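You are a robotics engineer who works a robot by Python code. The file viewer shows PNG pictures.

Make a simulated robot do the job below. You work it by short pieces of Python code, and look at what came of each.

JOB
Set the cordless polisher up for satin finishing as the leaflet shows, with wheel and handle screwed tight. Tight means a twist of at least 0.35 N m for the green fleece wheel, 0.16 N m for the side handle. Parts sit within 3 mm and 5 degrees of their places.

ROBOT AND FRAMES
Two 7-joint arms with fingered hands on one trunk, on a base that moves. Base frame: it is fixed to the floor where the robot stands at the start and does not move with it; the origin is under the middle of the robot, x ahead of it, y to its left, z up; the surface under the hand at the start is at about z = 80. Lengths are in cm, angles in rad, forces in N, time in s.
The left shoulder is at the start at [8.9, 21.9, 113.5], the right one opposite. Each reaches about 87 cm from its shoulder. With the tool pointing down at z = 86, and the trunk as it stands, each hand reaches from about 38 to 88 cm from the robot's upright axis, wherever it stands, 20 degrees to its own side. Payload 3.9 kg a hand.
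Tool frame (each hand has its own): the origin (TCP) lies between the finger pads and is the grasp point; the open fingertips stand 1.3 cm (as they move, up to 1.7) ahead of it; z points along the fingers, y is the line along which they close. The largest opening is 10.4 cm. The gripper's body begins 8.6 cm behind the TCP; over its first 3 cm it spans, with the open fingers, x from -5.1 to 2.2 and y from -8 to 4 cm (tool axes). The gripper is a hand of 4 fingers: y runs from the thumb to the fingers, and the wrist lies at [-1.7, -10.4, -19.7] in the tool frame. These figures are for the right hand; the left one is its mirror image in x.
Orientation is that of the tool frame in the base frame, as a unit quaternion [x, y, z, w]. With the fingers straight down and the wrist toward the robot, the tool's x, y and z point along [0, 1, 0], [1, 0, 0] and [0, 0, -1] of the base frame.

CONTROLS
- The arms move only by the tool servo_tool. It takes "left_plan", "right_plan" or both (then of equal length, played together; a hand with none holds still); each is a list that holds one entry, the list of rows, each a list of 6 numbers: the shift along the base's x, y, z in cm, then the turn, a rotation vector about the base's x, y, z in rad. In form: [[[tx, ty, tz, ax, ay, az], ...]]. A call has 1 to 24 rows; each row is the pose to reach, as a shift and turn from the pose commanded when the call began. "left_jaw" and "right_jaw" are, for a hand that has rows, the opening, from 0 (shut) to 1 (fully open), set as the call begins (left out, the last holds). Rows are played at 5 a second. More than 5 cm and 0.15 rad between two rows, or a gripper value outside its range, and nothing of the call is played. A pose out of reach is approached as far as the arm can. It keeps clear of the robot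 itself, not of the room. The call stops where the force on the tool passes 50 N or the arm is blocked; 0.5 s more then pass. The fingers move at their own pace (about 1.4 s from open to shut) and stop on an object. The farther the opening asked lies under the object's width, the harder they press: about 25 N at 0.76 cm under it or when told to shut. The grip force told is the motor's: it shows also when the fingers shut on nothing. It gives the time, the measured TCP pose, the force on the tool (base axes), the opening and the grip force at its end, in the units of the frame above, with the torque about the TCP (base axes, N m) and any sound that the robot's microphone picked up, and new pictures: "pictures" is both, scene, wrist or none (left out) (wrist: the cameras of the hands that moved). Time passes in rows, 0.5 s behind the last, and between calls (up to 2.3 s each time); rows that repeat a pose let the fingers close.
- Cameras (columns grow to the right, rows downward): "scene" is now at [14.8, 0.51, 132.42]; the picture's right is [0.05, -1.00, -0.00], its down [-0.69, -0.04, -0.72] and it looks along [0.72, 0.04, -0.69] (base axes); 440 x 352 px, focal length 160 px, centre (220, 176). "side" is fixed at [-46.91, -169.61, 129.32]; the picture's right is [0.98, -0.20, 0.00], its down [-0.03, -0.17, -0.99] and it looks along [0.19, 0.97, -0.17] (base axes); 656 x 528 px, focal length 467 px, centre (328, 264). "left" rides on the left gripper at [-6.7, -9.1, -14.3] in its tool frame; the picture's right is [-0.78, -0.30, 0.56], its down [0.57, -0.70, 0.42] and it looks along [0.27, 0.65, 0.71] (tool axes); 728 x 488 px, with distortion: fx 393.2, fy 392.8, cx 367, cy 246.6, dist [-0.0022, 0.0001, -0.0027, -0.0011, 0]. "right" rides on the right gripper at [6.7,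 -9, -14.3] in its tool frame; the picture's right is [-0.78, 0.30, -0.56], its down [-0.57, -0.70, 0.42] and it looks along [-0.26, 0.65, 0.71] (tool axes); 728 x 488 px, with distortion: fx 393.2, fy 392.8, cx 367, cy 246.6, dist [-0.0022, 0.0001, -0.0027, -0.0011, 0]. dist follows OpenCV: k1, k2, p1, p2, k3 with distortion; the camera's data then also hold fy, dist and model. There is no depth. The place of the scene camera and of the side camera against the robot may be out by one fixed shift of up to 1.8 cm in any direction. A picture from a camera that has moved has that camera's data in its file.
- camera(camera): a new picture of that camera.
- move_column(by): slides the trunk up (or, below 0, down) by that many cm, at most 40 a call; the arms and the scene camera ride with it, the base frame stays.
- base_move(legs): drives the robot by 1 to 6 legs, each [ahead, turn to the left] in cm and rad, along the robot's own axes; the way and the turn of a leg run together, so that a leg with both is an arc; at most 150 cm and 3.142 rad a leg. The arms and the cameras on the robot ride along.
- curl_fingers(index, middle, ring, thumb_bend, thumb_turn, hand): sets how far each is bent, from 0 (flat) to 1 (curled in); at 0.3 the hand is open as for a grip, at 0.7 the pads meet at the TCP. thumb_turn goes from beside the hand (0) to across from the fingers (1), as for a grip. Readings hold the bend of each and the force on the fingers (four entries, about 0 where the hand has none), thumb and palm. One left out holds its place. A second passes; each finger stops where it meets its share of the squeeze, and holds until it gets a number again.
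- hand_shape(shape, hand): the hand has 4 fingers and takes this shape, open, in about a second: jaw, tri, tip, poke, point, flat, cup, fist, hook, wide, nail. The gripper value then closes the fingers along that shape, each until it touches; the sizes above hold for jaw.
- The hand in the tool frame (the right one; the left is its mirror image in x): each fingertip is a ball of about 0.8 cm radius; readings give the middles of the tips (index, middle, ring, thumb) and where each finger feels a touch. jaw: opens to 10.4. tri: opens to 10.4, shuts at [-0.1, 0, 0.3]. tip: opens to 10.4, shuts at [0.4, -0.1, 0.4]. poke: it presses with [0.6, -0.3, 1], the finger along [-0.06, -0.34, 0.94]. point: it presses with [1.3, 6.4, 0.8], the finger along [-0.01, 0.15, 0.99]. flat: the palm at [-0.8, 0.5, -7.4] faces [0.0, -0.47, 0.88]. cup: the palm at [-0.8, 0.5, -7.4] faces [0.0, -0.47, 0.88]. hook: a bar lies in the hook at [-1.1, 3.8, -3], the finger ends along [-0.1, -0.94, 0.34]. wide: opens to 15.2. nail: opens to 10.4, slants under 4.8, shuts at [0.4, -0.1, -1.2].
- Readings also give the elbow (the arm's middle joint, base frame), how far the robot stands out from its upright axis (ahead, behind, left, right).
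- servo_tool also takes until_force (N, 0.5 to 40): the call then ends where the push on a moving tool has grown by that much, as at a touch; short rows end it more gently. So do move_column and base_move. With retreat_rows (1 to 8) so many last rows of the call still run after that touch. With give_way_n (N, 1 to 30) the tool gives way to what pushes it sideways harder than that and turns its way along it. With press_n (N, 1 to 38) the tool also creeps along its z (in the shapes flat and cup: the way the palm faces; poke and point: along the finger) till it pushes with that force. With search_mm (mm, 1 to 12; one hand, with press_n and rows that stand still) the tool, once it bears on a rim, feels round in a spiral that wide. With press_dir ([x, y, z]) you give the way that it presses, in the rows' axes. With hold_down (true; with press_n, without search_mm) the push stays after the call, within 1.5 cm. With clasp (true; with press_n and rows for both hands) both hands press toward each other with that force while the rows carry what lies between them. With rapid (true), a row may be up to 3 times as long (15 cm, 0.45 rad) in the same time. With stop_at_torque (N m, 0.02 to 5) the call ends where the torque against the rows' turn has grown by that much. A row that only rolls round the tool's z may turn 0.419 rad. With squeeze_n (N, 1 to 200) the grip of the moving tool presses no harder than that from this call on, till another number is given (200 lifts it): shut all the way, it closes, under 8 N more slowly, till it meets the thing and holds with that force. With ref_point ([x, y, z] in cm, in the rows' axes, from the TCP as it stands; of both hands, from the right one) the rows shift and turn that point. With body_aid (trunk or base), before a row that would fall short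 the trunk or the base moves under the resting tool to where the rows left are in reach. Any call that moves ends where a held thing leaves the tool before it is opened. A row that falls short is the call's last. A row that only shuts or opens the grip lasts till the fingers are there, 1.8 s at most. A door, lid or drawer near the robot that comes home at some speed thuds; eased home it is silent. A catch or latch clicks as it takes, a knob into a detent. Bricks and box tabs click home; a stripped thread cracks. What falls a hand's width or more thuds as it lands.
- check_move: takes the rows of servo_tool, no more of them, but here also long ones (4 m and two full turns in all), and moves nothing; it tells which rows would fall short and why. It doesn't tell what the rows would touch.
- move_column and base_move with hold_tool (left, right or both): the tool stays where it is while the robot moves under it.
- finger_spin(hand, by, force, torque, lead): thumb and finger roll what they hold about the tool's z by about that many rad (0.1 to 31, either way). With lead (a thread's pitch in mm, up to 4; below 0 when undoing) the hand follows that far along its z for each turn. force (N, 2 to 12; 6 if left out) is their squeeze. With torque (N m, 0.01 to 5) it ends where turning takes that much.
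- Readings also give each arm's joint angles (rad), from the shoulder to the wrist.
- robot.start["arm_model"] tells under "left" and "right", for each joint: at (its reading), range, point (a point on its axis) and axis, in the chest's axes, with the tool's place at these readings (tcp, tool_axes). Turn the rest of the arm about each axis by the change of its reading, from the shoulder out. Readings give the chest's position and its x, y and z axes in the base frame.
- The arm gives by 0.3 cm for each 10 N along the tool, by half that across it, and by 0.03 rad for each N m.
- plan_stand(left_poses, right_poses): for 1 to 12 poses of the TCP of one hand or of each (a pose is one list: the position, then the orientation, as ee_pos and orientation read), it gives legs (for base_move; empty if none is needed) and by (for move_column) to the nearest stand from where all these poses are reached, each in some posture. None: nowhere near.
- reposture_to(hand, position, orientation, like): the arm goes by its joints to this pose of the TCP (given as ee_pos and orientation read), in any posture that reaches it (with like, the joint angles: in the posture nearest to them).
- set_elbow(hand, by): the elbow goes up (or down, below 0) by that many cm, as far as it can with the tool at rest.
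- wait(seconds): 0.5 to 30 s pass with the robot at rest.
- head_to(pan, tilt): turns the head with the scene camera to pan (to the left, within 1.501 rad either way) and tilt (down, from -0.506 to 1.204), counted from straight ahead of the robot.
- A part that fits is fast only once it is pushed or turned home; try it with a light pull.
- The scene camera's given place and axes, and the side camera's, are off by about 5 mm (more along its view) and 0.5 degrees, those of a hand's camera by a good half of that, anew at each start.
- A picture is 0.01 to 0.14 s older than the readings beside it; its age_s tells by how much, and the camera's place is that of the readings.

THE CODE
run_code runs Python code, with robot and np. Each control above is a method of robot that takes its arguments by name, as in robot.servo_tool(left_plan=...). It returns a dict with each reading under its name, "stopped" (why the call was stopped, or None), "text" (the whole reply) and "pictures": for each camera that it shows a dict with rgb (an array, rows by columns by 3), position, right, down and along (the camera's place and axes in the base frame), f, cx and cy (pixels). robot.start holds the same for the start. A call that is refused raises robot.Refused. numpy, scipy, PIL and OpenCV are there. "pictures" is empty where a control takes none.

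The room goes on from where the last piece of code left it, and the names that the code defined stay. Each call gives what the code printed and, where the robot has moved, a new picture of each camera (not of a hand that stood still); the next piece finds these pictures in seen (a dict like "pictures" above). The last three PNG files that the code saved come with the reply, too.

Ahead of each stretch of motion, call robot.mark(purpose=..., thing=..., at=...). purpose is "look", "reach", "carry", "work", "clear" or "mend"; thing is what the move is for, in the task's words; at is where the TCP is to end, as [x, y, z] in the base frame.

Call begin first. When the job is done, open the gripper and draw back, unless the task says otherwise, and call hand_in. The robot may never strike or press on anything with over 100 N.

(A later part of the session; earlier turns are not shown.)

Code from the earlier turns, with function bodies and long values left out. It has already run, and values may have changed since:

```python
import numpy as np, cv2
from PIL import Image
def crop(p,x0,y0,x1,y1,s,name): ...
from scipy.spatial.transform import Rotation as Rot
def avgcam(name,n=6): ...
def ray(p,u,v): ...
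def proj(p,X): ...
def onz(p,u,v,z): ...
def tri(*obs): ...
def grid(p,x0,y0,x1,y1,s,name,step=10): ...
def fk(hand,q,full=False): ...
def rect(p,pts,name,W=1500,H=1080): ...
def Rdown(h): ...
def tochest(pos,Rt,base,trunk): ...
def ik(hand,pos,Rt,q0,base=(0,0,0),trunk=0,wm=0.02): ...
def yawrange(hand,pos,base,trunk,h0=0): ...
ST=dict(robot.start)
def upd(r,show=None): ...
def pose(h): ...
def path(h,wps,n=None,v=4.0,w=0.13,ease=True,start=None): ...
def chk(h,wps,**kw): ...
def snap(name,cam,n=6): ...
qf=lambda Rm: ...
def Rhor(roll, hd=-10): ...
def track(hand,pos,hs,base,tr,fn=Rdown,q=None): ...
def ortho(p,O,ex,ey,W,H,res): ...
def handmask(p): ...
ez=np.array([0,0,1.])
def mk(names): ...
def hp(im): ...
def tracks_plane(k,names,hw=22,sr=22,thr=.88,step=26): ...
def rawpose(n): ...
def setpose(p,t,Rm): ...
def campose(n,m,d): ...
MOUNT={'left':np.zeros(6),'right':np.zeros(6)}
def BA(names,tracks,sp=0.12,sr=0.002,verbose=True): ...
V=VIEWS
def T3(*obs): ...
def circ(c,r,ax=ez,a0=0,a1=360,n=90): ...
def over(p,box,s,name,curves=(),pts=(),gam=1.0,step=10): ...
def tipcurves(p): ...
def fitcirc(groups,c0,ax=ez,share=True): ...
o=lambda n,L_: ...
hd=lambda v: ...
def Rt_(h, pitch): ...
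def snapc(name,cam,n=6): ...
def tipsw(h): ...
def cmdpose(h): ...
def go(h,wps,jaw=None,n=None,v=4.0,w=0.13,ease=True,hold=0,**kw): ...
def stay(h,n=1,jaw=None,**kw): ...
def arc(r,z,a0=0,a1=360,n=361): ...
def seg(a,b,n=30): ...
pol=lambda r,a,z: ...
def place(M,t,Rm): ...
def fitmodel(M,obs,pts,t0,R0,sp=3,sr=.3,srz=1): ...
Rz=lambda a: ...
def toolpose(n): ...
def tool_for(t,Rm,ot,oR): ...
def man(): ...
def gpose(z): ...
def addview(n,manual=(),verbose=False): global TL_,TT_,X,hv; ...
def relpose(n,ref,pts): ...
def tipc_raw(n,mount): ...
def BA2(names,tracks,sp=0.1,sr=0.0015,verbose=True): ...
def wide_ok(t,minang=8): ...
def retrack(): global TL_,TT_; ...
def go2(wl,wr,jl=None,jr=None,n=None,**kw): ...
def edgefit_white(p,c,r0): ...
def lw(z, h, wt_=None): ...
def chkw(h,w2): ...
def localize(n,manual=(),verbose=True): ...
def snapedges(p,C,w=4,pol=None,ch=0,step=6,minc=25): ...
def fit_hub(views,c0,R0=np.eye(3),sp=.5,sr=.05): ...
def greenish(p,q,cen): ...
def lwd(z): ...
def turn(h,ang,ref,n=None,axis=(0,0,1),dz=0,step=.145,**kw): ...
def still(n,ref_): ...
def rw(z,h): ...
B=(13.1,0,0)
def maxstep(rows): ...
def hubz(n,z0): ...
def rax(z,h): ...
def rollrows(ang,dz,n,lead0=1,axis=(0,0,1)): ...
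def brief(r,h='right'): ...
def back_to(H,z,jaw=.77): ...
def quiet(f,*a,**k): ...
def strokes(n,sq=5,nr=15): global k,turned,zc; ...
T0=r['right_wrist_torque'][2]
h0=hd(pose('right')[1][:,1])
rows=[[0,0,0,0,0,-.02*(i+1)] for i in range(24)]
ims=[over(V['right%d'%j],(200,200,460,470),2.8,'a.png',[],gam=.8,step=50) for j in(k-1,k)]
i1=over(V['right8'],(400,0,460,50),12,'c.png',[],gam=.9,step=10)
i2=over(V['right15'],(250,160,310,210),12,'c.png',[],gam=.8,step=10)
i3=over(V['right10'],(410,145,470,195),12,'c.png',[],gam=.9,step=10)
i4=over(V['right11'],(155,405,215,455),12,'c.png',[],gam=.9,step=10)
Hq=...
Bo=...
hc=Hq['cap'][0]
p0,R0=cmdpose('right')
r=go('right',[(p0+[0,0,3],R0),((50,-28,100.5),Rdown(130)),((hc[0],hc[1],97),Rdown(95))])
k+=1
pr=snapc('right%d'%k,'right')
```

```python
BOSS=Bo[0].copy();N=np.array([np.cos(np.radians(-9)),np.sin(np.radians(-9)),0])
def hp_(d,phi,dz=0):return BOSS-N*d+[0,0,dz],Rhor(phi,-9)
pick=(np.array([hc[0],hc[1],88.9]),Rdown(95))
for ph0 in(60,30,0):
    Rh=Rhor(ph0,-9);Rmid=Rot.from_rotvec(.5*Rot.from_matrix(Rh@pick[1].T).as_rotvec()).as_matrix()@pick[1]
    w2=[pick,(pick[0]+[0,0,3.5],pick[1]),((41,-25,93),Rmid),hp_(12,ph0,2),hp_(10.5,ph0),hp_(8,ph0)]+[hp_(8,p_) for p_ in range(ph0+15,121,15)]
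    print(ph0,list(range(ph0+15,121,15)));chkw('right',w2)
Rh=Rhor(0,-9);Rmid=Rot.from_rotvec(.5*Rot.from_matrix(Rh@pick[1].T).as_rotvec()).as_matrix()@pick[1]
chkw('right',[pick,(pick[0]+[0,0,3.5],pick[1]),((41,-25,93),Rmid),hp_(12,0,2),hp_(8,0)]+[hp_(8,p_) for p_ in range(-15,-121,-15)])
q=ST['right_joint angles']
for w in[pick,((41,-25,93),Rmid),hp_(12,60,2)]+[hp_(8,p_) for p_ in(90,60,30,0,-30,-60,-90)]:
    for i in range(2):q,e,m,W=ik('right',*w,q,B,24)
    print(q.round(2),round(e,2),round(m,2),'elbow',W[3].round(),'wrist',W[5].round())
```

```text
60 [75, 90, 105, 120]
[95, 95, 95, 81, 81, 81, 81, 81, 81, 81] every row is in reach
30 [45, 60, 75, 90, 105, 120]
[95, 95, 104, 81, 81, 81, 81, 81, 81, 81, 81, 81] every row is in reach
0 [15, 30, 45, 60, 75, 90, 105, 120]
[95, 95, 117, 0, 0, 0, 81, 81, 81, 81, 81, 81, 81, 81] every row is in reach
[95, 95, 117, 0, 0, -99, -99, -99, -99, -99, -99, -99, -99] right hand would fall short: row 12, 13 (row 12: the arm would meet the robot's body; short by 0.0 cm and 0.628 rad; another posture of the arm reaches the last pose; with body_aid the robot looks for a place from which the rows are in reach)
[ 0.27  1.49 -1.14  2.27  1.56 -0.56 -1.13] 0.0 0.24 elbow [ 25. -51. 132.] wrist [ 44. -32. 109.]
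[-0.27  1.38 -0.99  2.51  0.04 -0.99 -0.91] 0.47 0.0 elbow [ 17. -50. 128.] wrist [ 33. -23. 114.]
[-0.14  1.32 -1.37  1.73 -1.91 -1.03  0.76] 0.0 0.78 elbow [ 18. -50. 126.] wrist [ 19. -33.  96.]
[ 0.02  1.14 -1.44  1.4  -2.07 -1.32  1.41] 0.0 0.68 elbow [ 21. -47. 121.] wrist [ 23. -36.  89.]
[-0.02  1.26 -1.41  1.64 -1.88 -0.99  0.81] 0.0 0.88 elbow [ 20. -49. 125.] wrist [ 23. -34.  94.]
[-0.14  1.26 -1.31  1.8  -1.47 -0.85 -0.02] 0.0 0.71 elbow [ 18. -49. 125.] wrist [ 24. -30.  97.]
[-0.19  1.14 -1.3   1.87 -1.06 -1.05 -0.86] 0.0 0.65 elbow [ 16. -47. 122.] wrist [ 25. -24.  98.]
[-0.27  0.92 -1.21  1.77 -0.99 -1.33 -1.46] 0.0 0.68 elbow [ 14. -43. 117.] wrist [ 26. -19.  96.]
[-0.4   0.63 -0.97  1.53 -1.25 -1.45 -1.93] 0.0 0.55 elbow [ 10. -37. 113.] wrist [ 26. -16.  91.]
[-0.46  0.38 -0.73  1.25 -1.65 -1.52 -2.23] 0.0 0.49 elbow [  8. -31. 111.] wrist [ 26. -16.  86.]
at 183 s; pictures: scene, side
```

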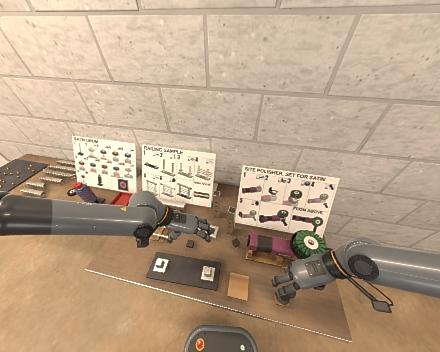

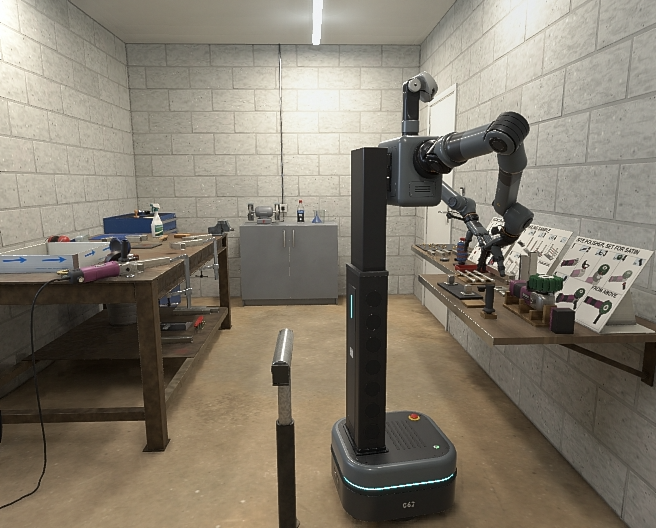

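```python
pk=np.array([hc[0],hc[1],88.9])-Rdown(95)@np.array([-.1,.1,0])
r=go('right',[(pk,Rdown(95))],jaw=.56,n=6)
r=stay('right',4,jaw=.15,squeeze_n=200);print(r.get('right_touch'))
k+=1;pr=snapc('right%d'%k,'right');print(k)
over(pr,(200,200,500,460),4.5,'a.png',[circ(*Hq[j]) for j in Hq],gam=.6,step=20);
```

```text
right pos [ 41.3  -21.99  88.76] y [-0.086  0.996  0.006] z [ 0.002  0.006 -1.   ] F [-0.2, 0.3, -0.3] T [-0.04, 0.0, 0.02] open 5.6 grip 0.0 ff [0.1, 0.0, 0.1, 0.0, 0.0, 0.0]
   tips [[0.98, 3.66, 0.39], [-1.13, 3.59, 0.37], [-3.03, -0.66, -5.39], [-0.01, -3.6, 0.31]] q [0.798, 1.527, -1.724, 2.276, 1.7, -0.36, -1.182] elbow [30.31, -49.7, 135.82]
   stopped: None | t 186.6 base [12.45, 0.26, -0.004] chest [13.33, -0.06, 136.14]
    ["right joints allow a turn about the tool's z of: [0.175, -3.665]"]
right pos [ 41.31 -21.97  88.77] y [-0.086  0.996  0.008] z [ 0.002  0.008 -1.   ] F [0.5, 0.8, 0.9] T [0.01, -0.01, -0.03] open 1.85 grip 11.4 ff [7.3, 7.4, 0.0, 0.0, 13.7, 0.0]
   tips [[0.79, 1.83, 0.28], [-1.05, 1.6, 0.4], [-3.0, -0.67, -6.41], [-0.04, -1.99, 0.27]] q [0.798, 1.527, -1.724, 2.278, 1.7, -0.36, -1.182] elbow [30.31, -49.7, 135.82]
   stopped: None | t 188.7 base [12.45, 0.26, -0.004] chest [13.34, -0.05, 136.13]
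    ["right joints allow a turn about the tool's z of: [0.175, -3.665]"]
[[0.67, 1.3, 0.32], [-0.93, 1.33, 0.37], None, [-0.03, -1.39, 0.32]]
35
at 189 s; pictures: scene, right, side, a.png
```

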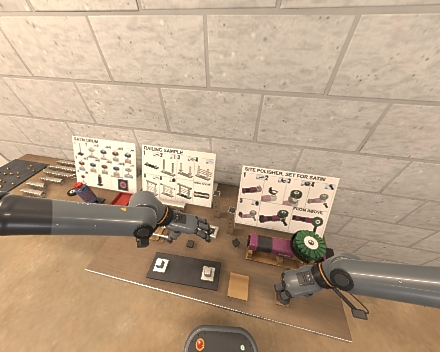

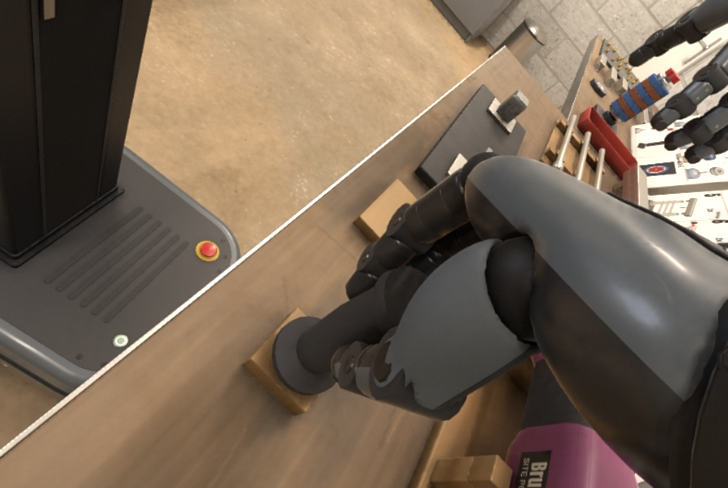

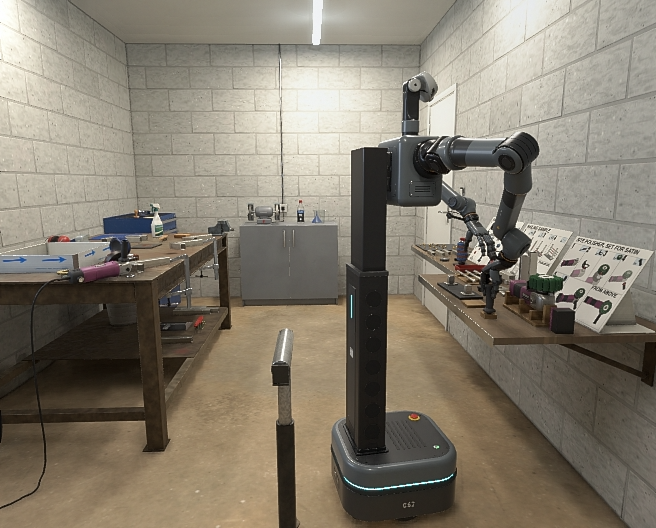

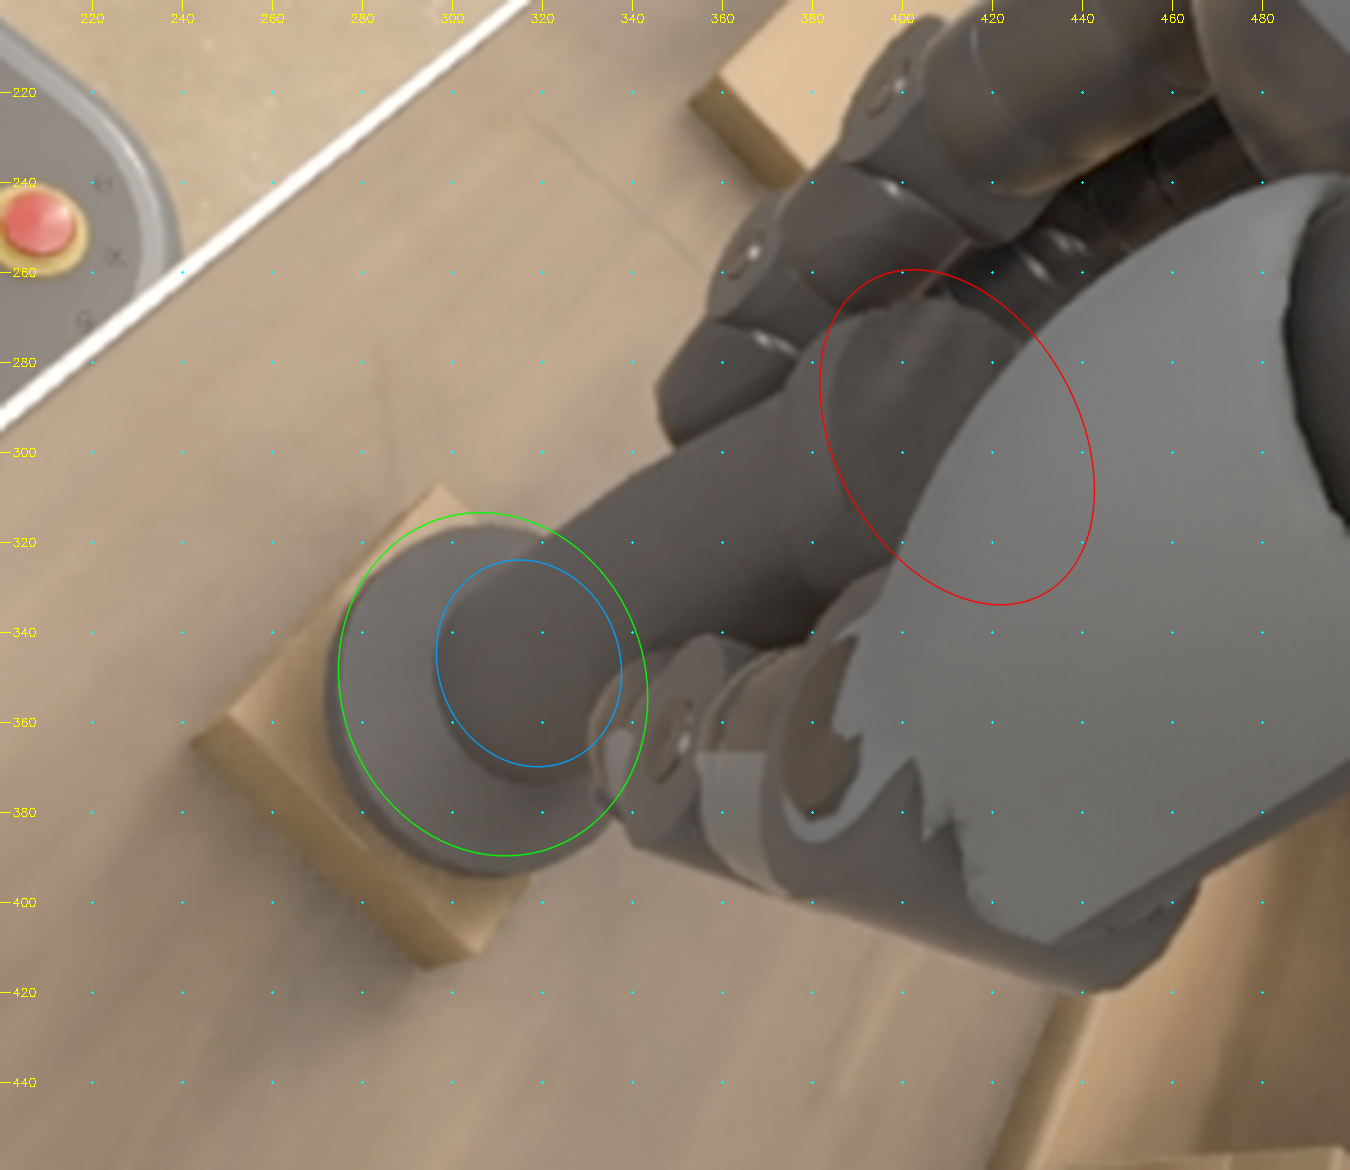

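```python
robot.mark(purpose='carry',thing='side handle',at=[44,-29,87.4])
p0,R0=cmdpose('right');PH0=-40
Rh=Rhor(PH0,-9);rv=Rot.from_matrix(Rh@R0.T).as_rotvec();print(np.degrees(np.linalg.norm(rv)))
sl_=lambda s:Rot.from_rotvec(s*rv).as_matrix()@R0
wps=[(p0+[0,0,2.6],R0),((41.3,-24,92.2),sl_(.3)),((40.8,-27,91),sl_(.7)),hp_(11.8,PH0,0)]
print([np.round(np.array(a)+9*b[:,2],1) for a,b in wps])
rows=[[0.]*6]+path('right',wps,n=23,start=(p0,R0),v=1.6);print(maxstep(rows))
t=robot.check_move(right_plan=[rows])['text'];print(t)
```

```text
136.33004495059083
[array([ 41.3, -21.7,  82.3]), array([ 44. , -27.7,  84.4]), array([ 47.9, -31.4,  87.7]), array([ 49.2, -29.7,  87.4])]
(np.float64(1.34), np.float64(0.122))
every row is in reach
right fingertips at the last pose, as now bent (base frame): [[40.4, -30.2, 86.7], [40.6, -28.7, 85.5], [34.5, -24.7, 86.0], [40.8, -27.1, 89.1]]
at 189 s; pictures: scene, side
```

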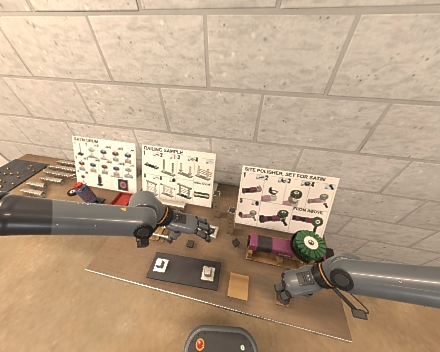

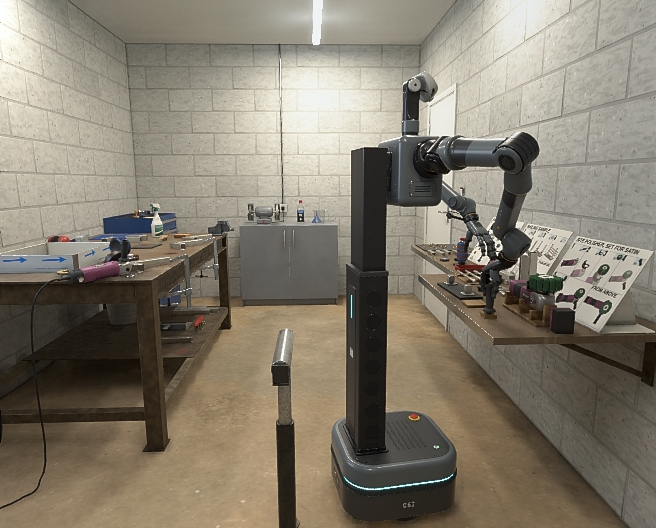

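```python
wps[0]=(p0+[0,0,3.1],R0);wps[1]=((41.3,-24,92.5),sl_(.3))
rows=[[0.]*6]+path('right',wps,n=23,start=(p0,R0),v=1.4);print(maxstep(rows))
r=upd(robot.servo_tool(right_plan=[rows],right_jaw=0.0),'right');print(r.get('right_touch'))
k+=1;RN='right%d'%k;pr=snapc(RN,'right');pl=snapc('left12','left');still('left12','left11')
a,b=toolpose(RN)
cs=[circ(a+b@[0,0,z],r_,b[:,2]) for z,r_ in[(-3.05,1.6),(6.1,2.18),(5.3,1.28),(8.8,.4)]]+[circ(BOSS,.9,N)]
over(pr,(150,180,500,460),4,'a.png',cs,gam=.7,step=20);
over(pl,(330,0,560,130),6,'b.png',cs,gam=.7,step=10);
```

```text
(np.float64(1.29), np.float64(0.126))
right pos [ 40.42 -28.43  87.49] y [-0.094 -0.636 -0.766] z [ 0.988 -0.154  0.006] F [-0.9, 0.1, -0.7] T [0.04, 0.01, 0.02] open 1.66 grip 24.9 ff [12.8, 12.9, 0.0, 0.0, 22.9, 0.1]
   tips [[0.83, 1.72, 0.35], [-1.14, 1.66, 0.34], [-2.99, -0.54, -6.4], [-0.04, -1.99, 0.27]] q [0.487, 0.834, -2.217, 1.813, -0.415, -1.909, -1.098] elbow [31.62, -41.59, 117.14]
   stopped: None | t 193.9 base [12.45, 0.26, -0.004] chest [13.33, -0.06, 136.13]
    ["right joints allow a turn about the tool's z of: [3.84, -2.094]"]
[[0.58, 1.28, 0.33], [-0.87, 1.23, 0.44], None, [-0.04, -1.36, 0.3]]
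at 194 s; pictures: scene, right, side, a.png, b.png
```

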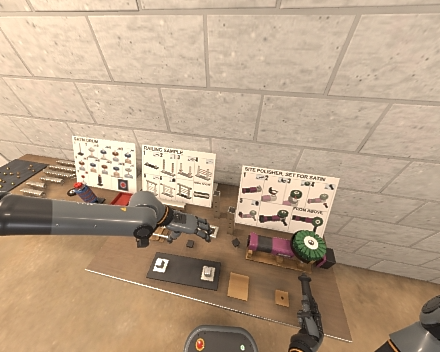

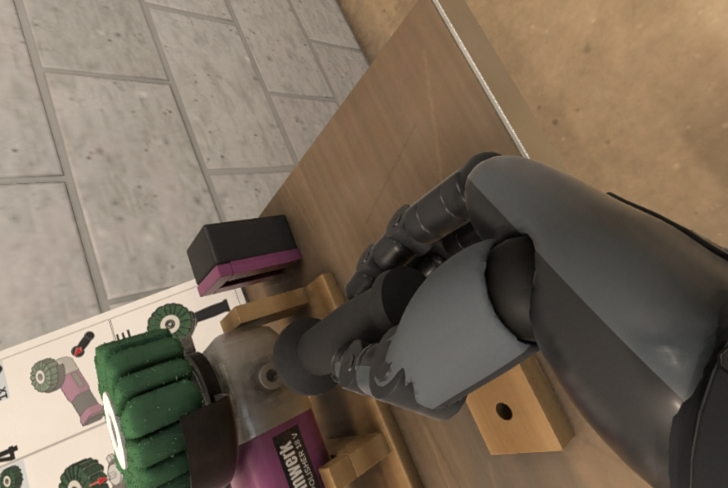

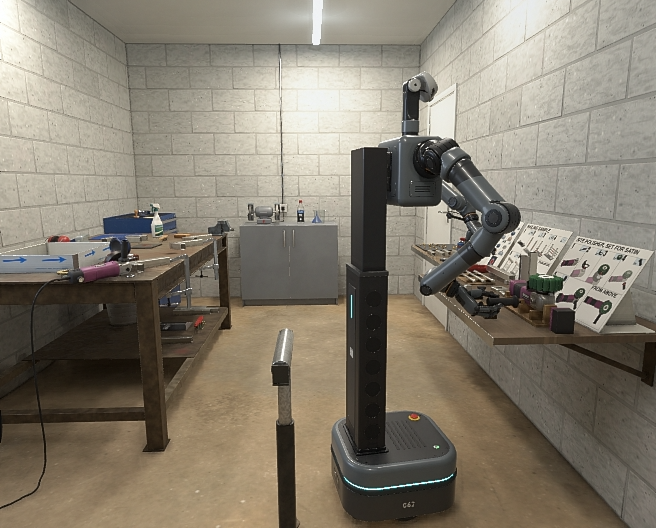

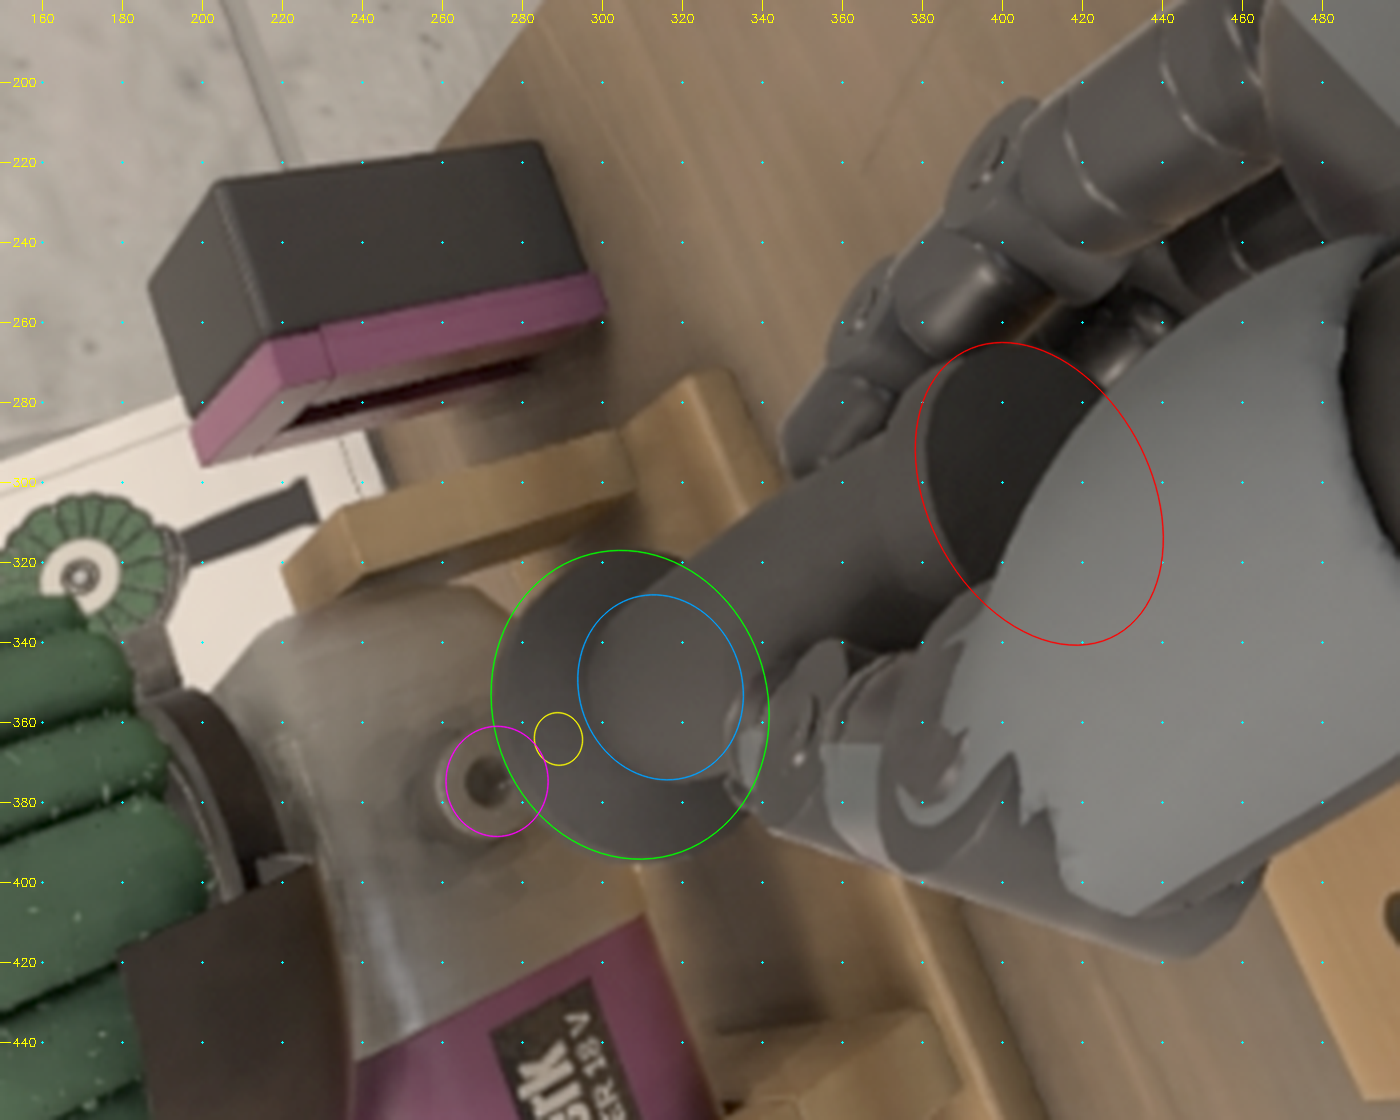

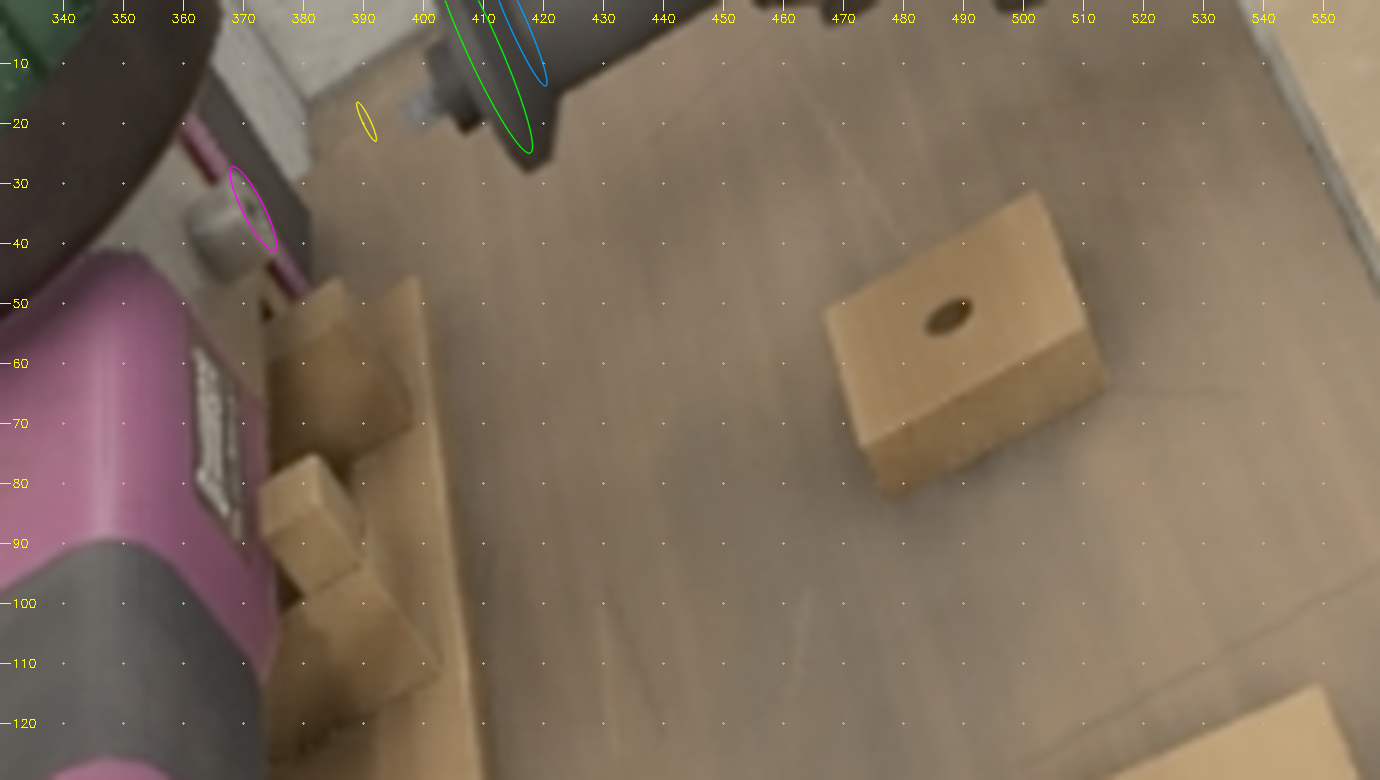

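```python
localize(RN);print(RN)
over(V[RN],(245,250,445,410),7,'a.png',[circ(BOSS,.9,N)],gam=.55,step=10);
pl=snapc('left12','left',12);still('left12','left11')
over(V['left12'],(350,0,440,55),15,'b.png',[],gam=.7,step=10);
```

```text
d [ 0.03  -0.024  0.023 -0.    -0.    -0.   ]
right36 3 pts, med err 4.02
right36
at 194 s; pictures: a.png, b.png
```

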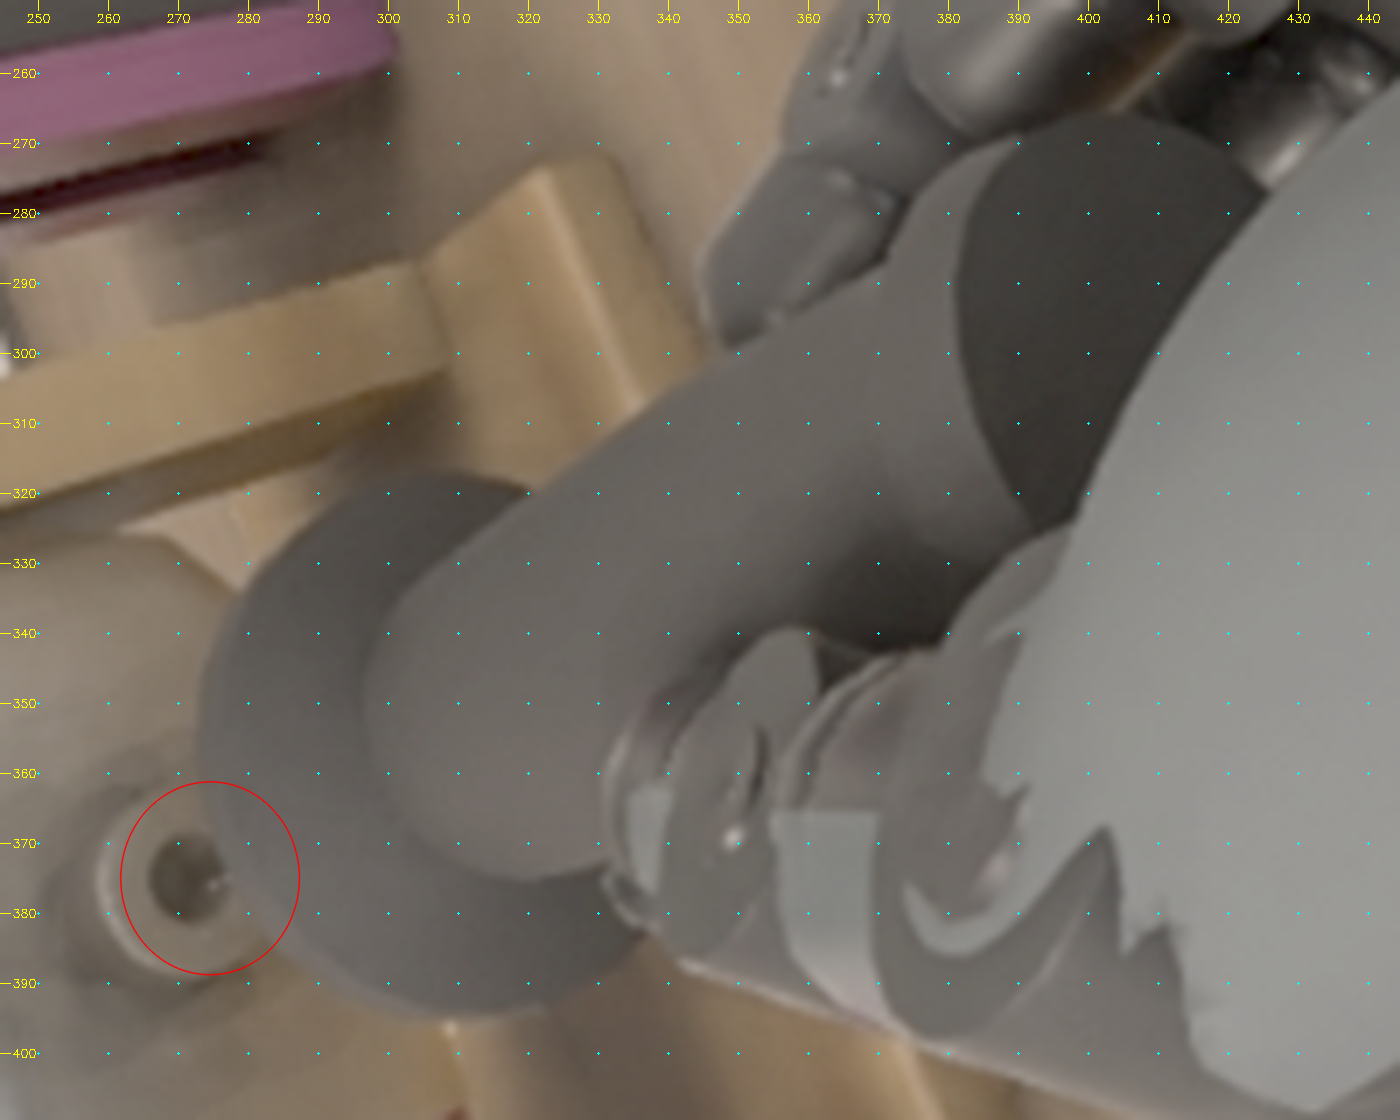

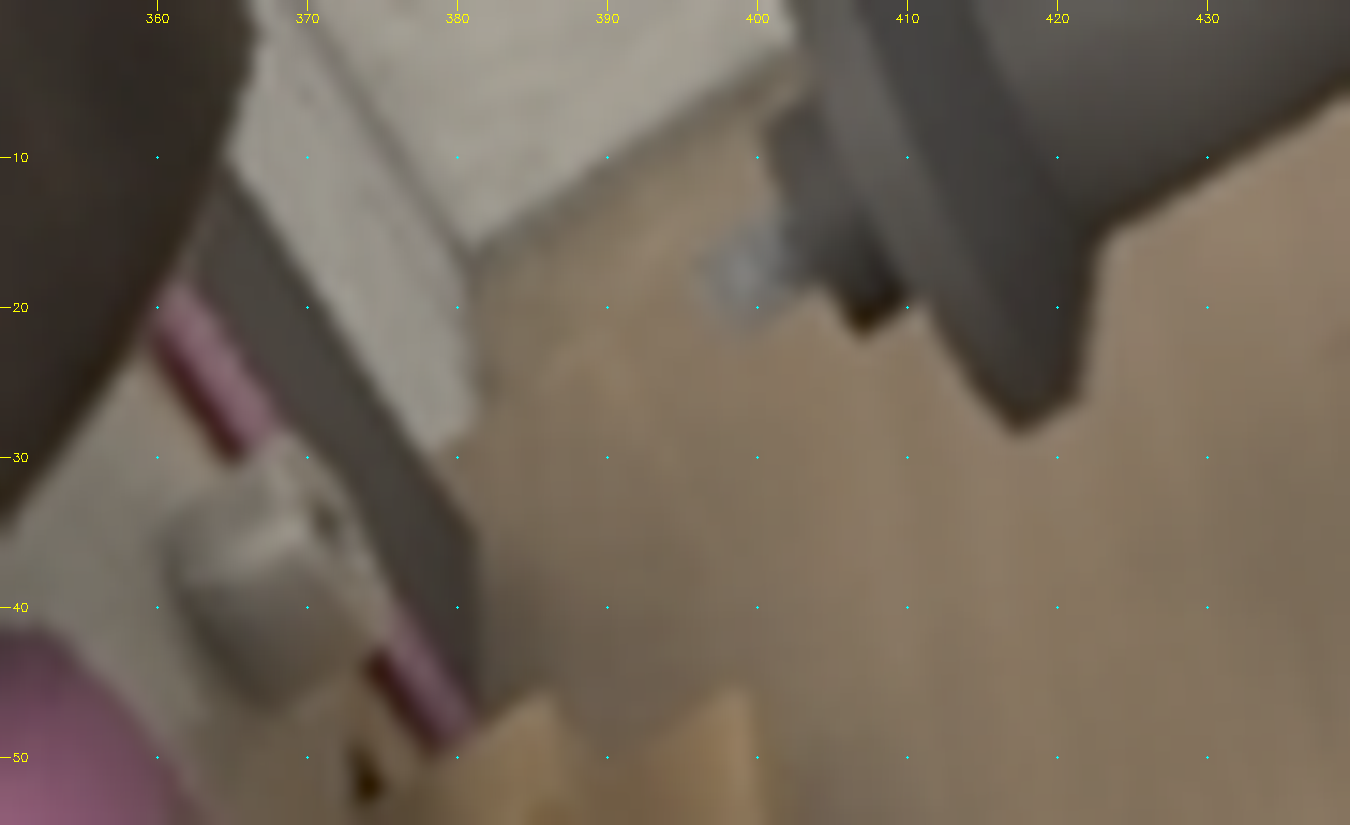

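```python
setpose(V[RN],*campose(RN,MOUNT['right'],np.zeros(6)))
print('hole',T3((RN,271.7,375.2),('left12',371.5,35)),BOSS)
# register the right view on known points
known=[(BOSS,271.7,375.2),(np.array([41.35,-21.68,81.47]),504,411.5)]
print(proj(V[RN],np.array([x[0] for x in known])),proj(V['left12'],BOSS))
HD={'cap':arc(1.6,0),'neck':arc(1.28,8.32),'fl1':arc(2.18,9.15),'fl2':arc(2.18,9.55),'col':arc(.95,10.43),'tip':arc(.36,11.2)}
a,b=toolpose(RN)
def fit_handle(obs,pts,a,b,t0=None):
    return fitmodel(HD,obs,pts,a+b@np.array([0,0,-3.05]),b,sp=.3,sr=.05,srz=.05)
obsH=[(RN,'cap',[(381,290),(386,273),(403,265.5),(420,272.5),(385,312),(392,324)]),(RN,'neck',[(296.5,350),(301,336),(305,369.5),(320,375)]),
 (RN,'fl2',[(272.8,356),(280,334),(290,388.5)]),(RN,'fl1',[(310,316.7),(328,389),(314,395)]),
 ('left12','fl2',[(417.5,28.3),(403,4),(410,18)]),('left12','col',[(407,22),(400.5,8)]),('left12','fl1',[(421.3,26)])]
tH,RH=fit_handle(obsH,[('left12',[0,0,11.2],397.3,19.3)],a,b)
tip=tH+RH[:,2]*11.2;print('axis',RH[:,2].round(4),N.round(4),'tip',tip.round(2),'in tool',(b.T@(tip-a)).round(2),(b.T@RH[:,2]).round(3))
hole=T3((RN,271.7,375.2),('left12',371.5,35))[0]
M_=np.c_[N,np.cross(ez,N),ez];print('tip - hole (along, left, up)',(M_.T@(tip-hole)).round(2),' vs BOSS',(M_.T@(tip-BOSS)).round(2))
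over(V[RN],(245,250,445,410),6,'a.png',place(HD,tH,RH)+[circ(hole,.9,N)],gam=.55,step=10);
over(V['left12'],(350,0,440,55),13,'b.png',place(HD,tH,RH)+[circ(hole,.9,N)],gam=.7,step=10);
```

```text
hole (array([ 52.02, -30.2 ,  87.47]), [0.09, 0.09]) [ 51.93 -30.18  87.44]
[[274.00047146 374.64443059]
 [507.00641326 411.19301785]] [[371.74428889  34.34486521]]
t [ 37.25 -27.97  87.49] heading -98.2 z [ 0.988 -0.151 -0.01 ] rms 0.83 sd [0.038 0.03  0.033 0.038 0.005 0.004]
axis [ 0.9884 -0.1513 -0.0102] [ 0.9877 -0.1564  0.    ] tip [ 48.32 -29.67  87.38] in tool [-0.19  0.07  8.03] [-0.012  0.01   1.   ]
tip - hole (along, left, up) [-3.74 -0.05 -0.09]  vs BOSS [-3.65 -0.06 -0.06]
at 194 s; pictures: a.png, b.png
```

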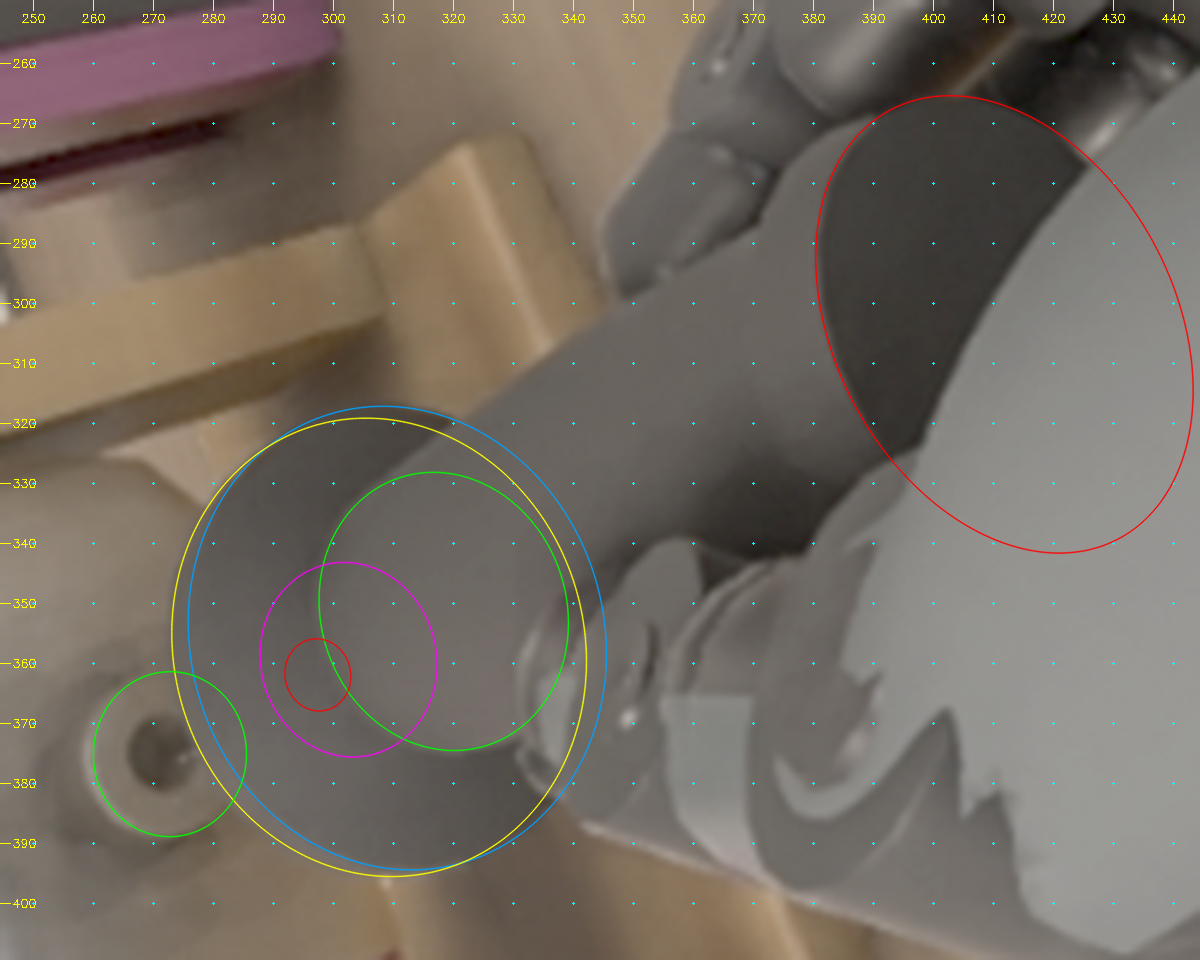

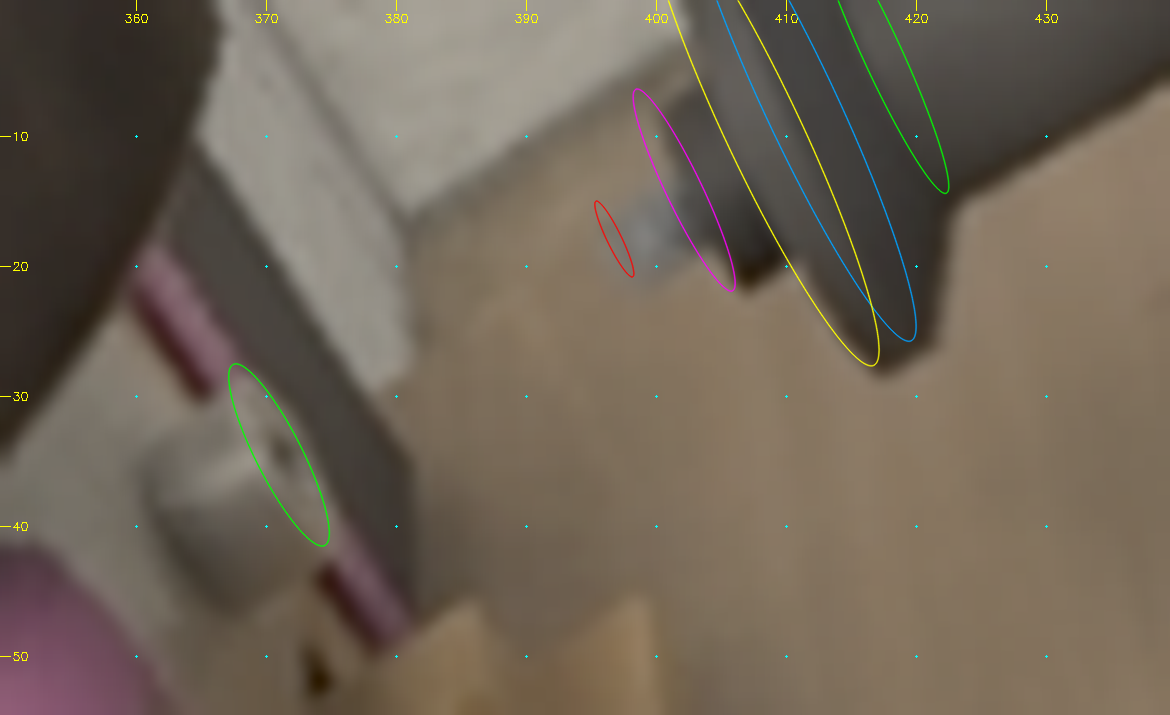

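```python
p0,R0=cmdpose('right');cor=M_@np.array([0,.04,.13])
r=go('right',[(p0+cor+N*2.4,R0),(p0+cor+N*3.3,R0),(p0+cor+N*4.8,R0)],n=16,ease=False,until_force=4)
print('advanced',(M_.T@(pose('right')[0]-a)).round(2),(M_.T@(cmdpose('right')[0]-p0)).round(2),r.get('right_touch'))
k+=1;RN2='right%d'%k;pr=snapc(RN2,'right');pl=snapc('left13','left',12);still('left13','left11')
over(V['left13'],(350,0,440,55),13,'b.png',[circ(hole,.9,N)],gam=.7,step=10);
```

```text
right pos [ 44.3  -29.01  87.73] y [-0.097 -0.634 -0.767] z [ 0.988 -0.156  0.003] F [-0.2, -1.2, -3.9] T [-0.01, 0.09, -0.04] open 1.67 grip 24.6 ff [15.0, 15.4, 0.1, 0.0, 23.9, 0.0]
   tips [[0.83, 1.72, 0.35], [-1.02, 1.64, 0.4], [-2.95, -0.46, -6.53], [-0.07, -1.85, 0.23]] q [0.412, 0.911, -2.014, 1.799, -0.506, -1.785, -1.243] elbow [29.91, -42.98, 117.6]
   stopped: stopped in row 16 (right hand): the force on the tool changed by as much as was asked; the commanded pose now lies on the row's line, as far along as the tool got | t 197.6 base [12.45, 0.26, -0.004] chest [13.27, -0.19, 136.11]
    ["right joints allow a turn about the tool's z of: [3.84, -2.094]", "stopped in row 16 (right hand): the force on the tool changed by as much as was asked; the commanded pose now lies on the row's line, as far along as the tool got"]
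advanced [3.96 0.14 0.22] [4.15 0.05 0.06] [[0.59, 1.32, 0.41], [-0.93, 1.32, 0.48], None, [-0.03, -1.41, 0.26]]
at 198 s; pictures: scene, right, side, b.png
```

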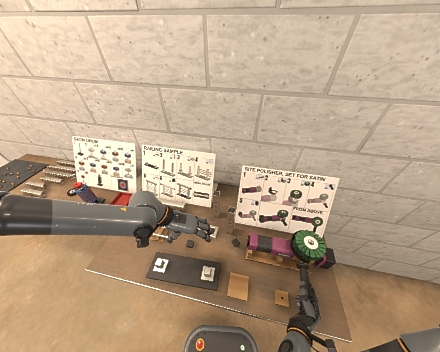

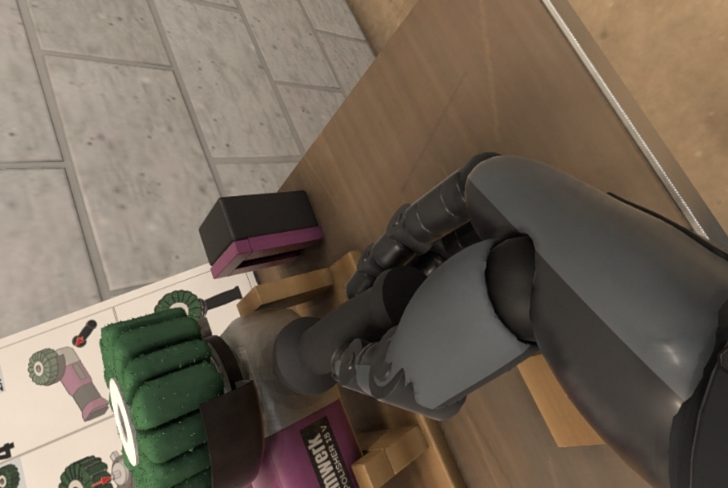

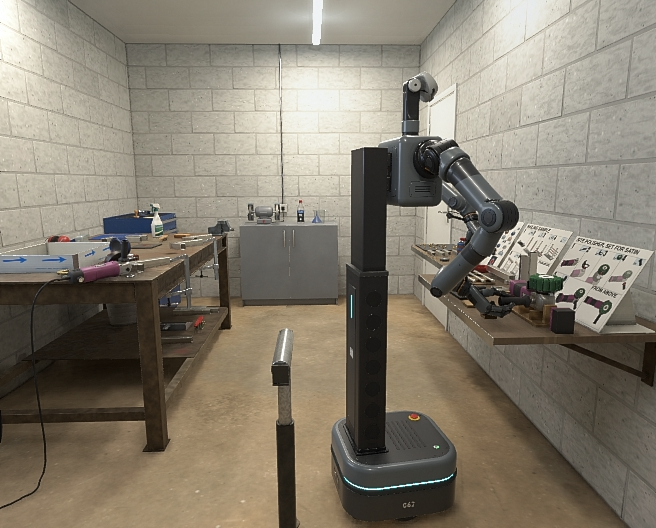

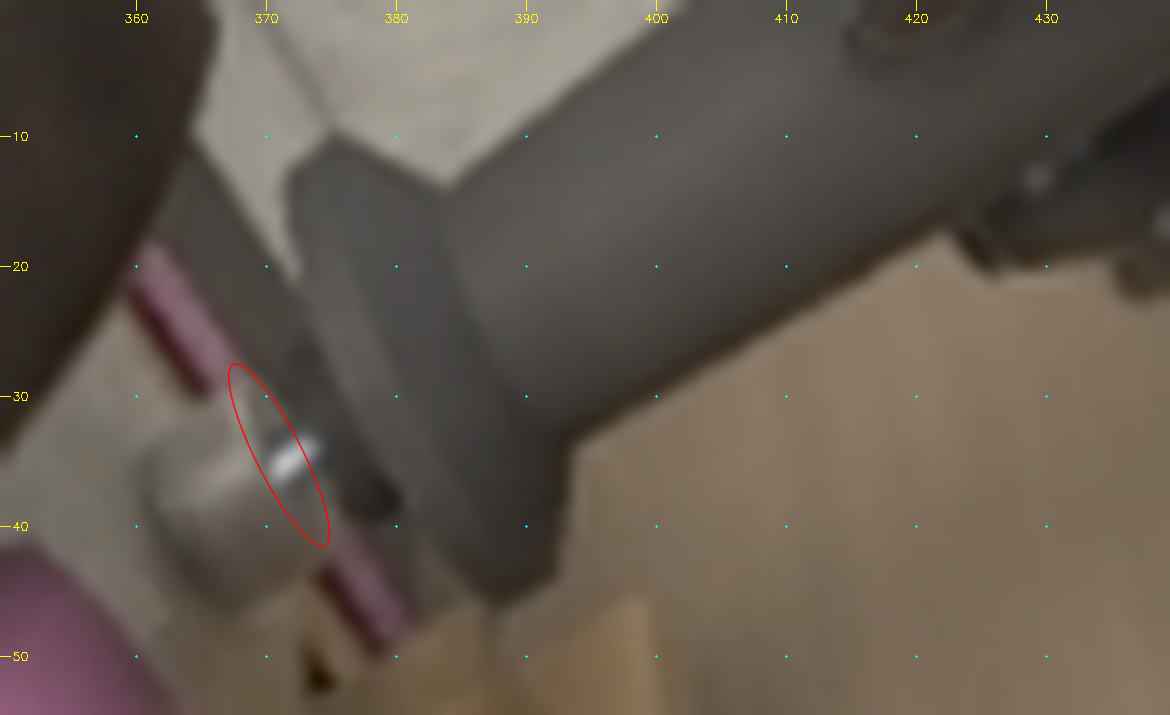

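```python
robot.mark(purpose='work',thing='side handle',at=[44.8,-29.1,87.5])
p0,R0=cmdpose('right');ref=R0@np.array([-.1,0,0])
n=14;ang=np.radians(108)
rows=[[float(x) for x in np.r_[np.array([0,-.01,-.05])*min(1,(i+1)/3),N*ang*(i+1)/n]] for i in range(n)]
print(robot.check_move(right_plan=[rows],ref_point=[float(x) for x in ref])['text'])
r=upd(robot.servo_tool(right_plan=[rows],ref_point=[float(x) for x in ref],press_n=3,stop_at_torque=.15),'right')
print((M_.T@(pose('right')[0]-BOSS)).round(2),r.get('right_touch'))
k+=1;pr=snapc('right%d'%k,'right');pl=snapc('left14','left',12);still('left14','left11')
over(V['left14'],(350,0,440,55),13,'b.png',[circ(hole,.9,N)],gam=.7,step=10);
```

```text
every row is in reach
right fingertips at the last pose, as now bent (base frame): [[45.0, -27.7, 86.1], [45.1, -27.0, 87.8], [38.1, -27.1, 90.4], [44.4, -30.7, 88.2]]
right pos [ 44.38 -28.98  87.34] y [ 0.144  0.914 -0.38 ] z [ 0.988 -0.157 -0.002] F [-3.1, -2.1, -2.6] T [-0.02, 0.01, -0.06] open 1.74 grip 25.3 ff [14.4, 13.1, 0.0, 0.1, 26.3, 0.1]
   tips [[0.83, 1.72, 0.35], [-1.11, 1.57, 0.43], [-2.95, -0.46, -6.53], [-0.07, -1.85, 0.23]] q [0.408, 1.199, -1.983, 1.574, -1.676, -1.292, 0.925] elbow [28.09, -48.0, 124.28]
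   stopped: None | t 200.9 base [12.45, 0.26, -0.004] chest [13.07, -0.05, 136.14]
    ["right joints allow a turn about the tool's z of: [1.92, -4.014]"]
[-7.64  0.   -0.1 ] [[0.6, 1.25, 0.41], [-0.93, 1.15, 0.43], None, [0.08, -1.37, 0.3]]
at 201 s; pictures: scene, right, side, b.png
```

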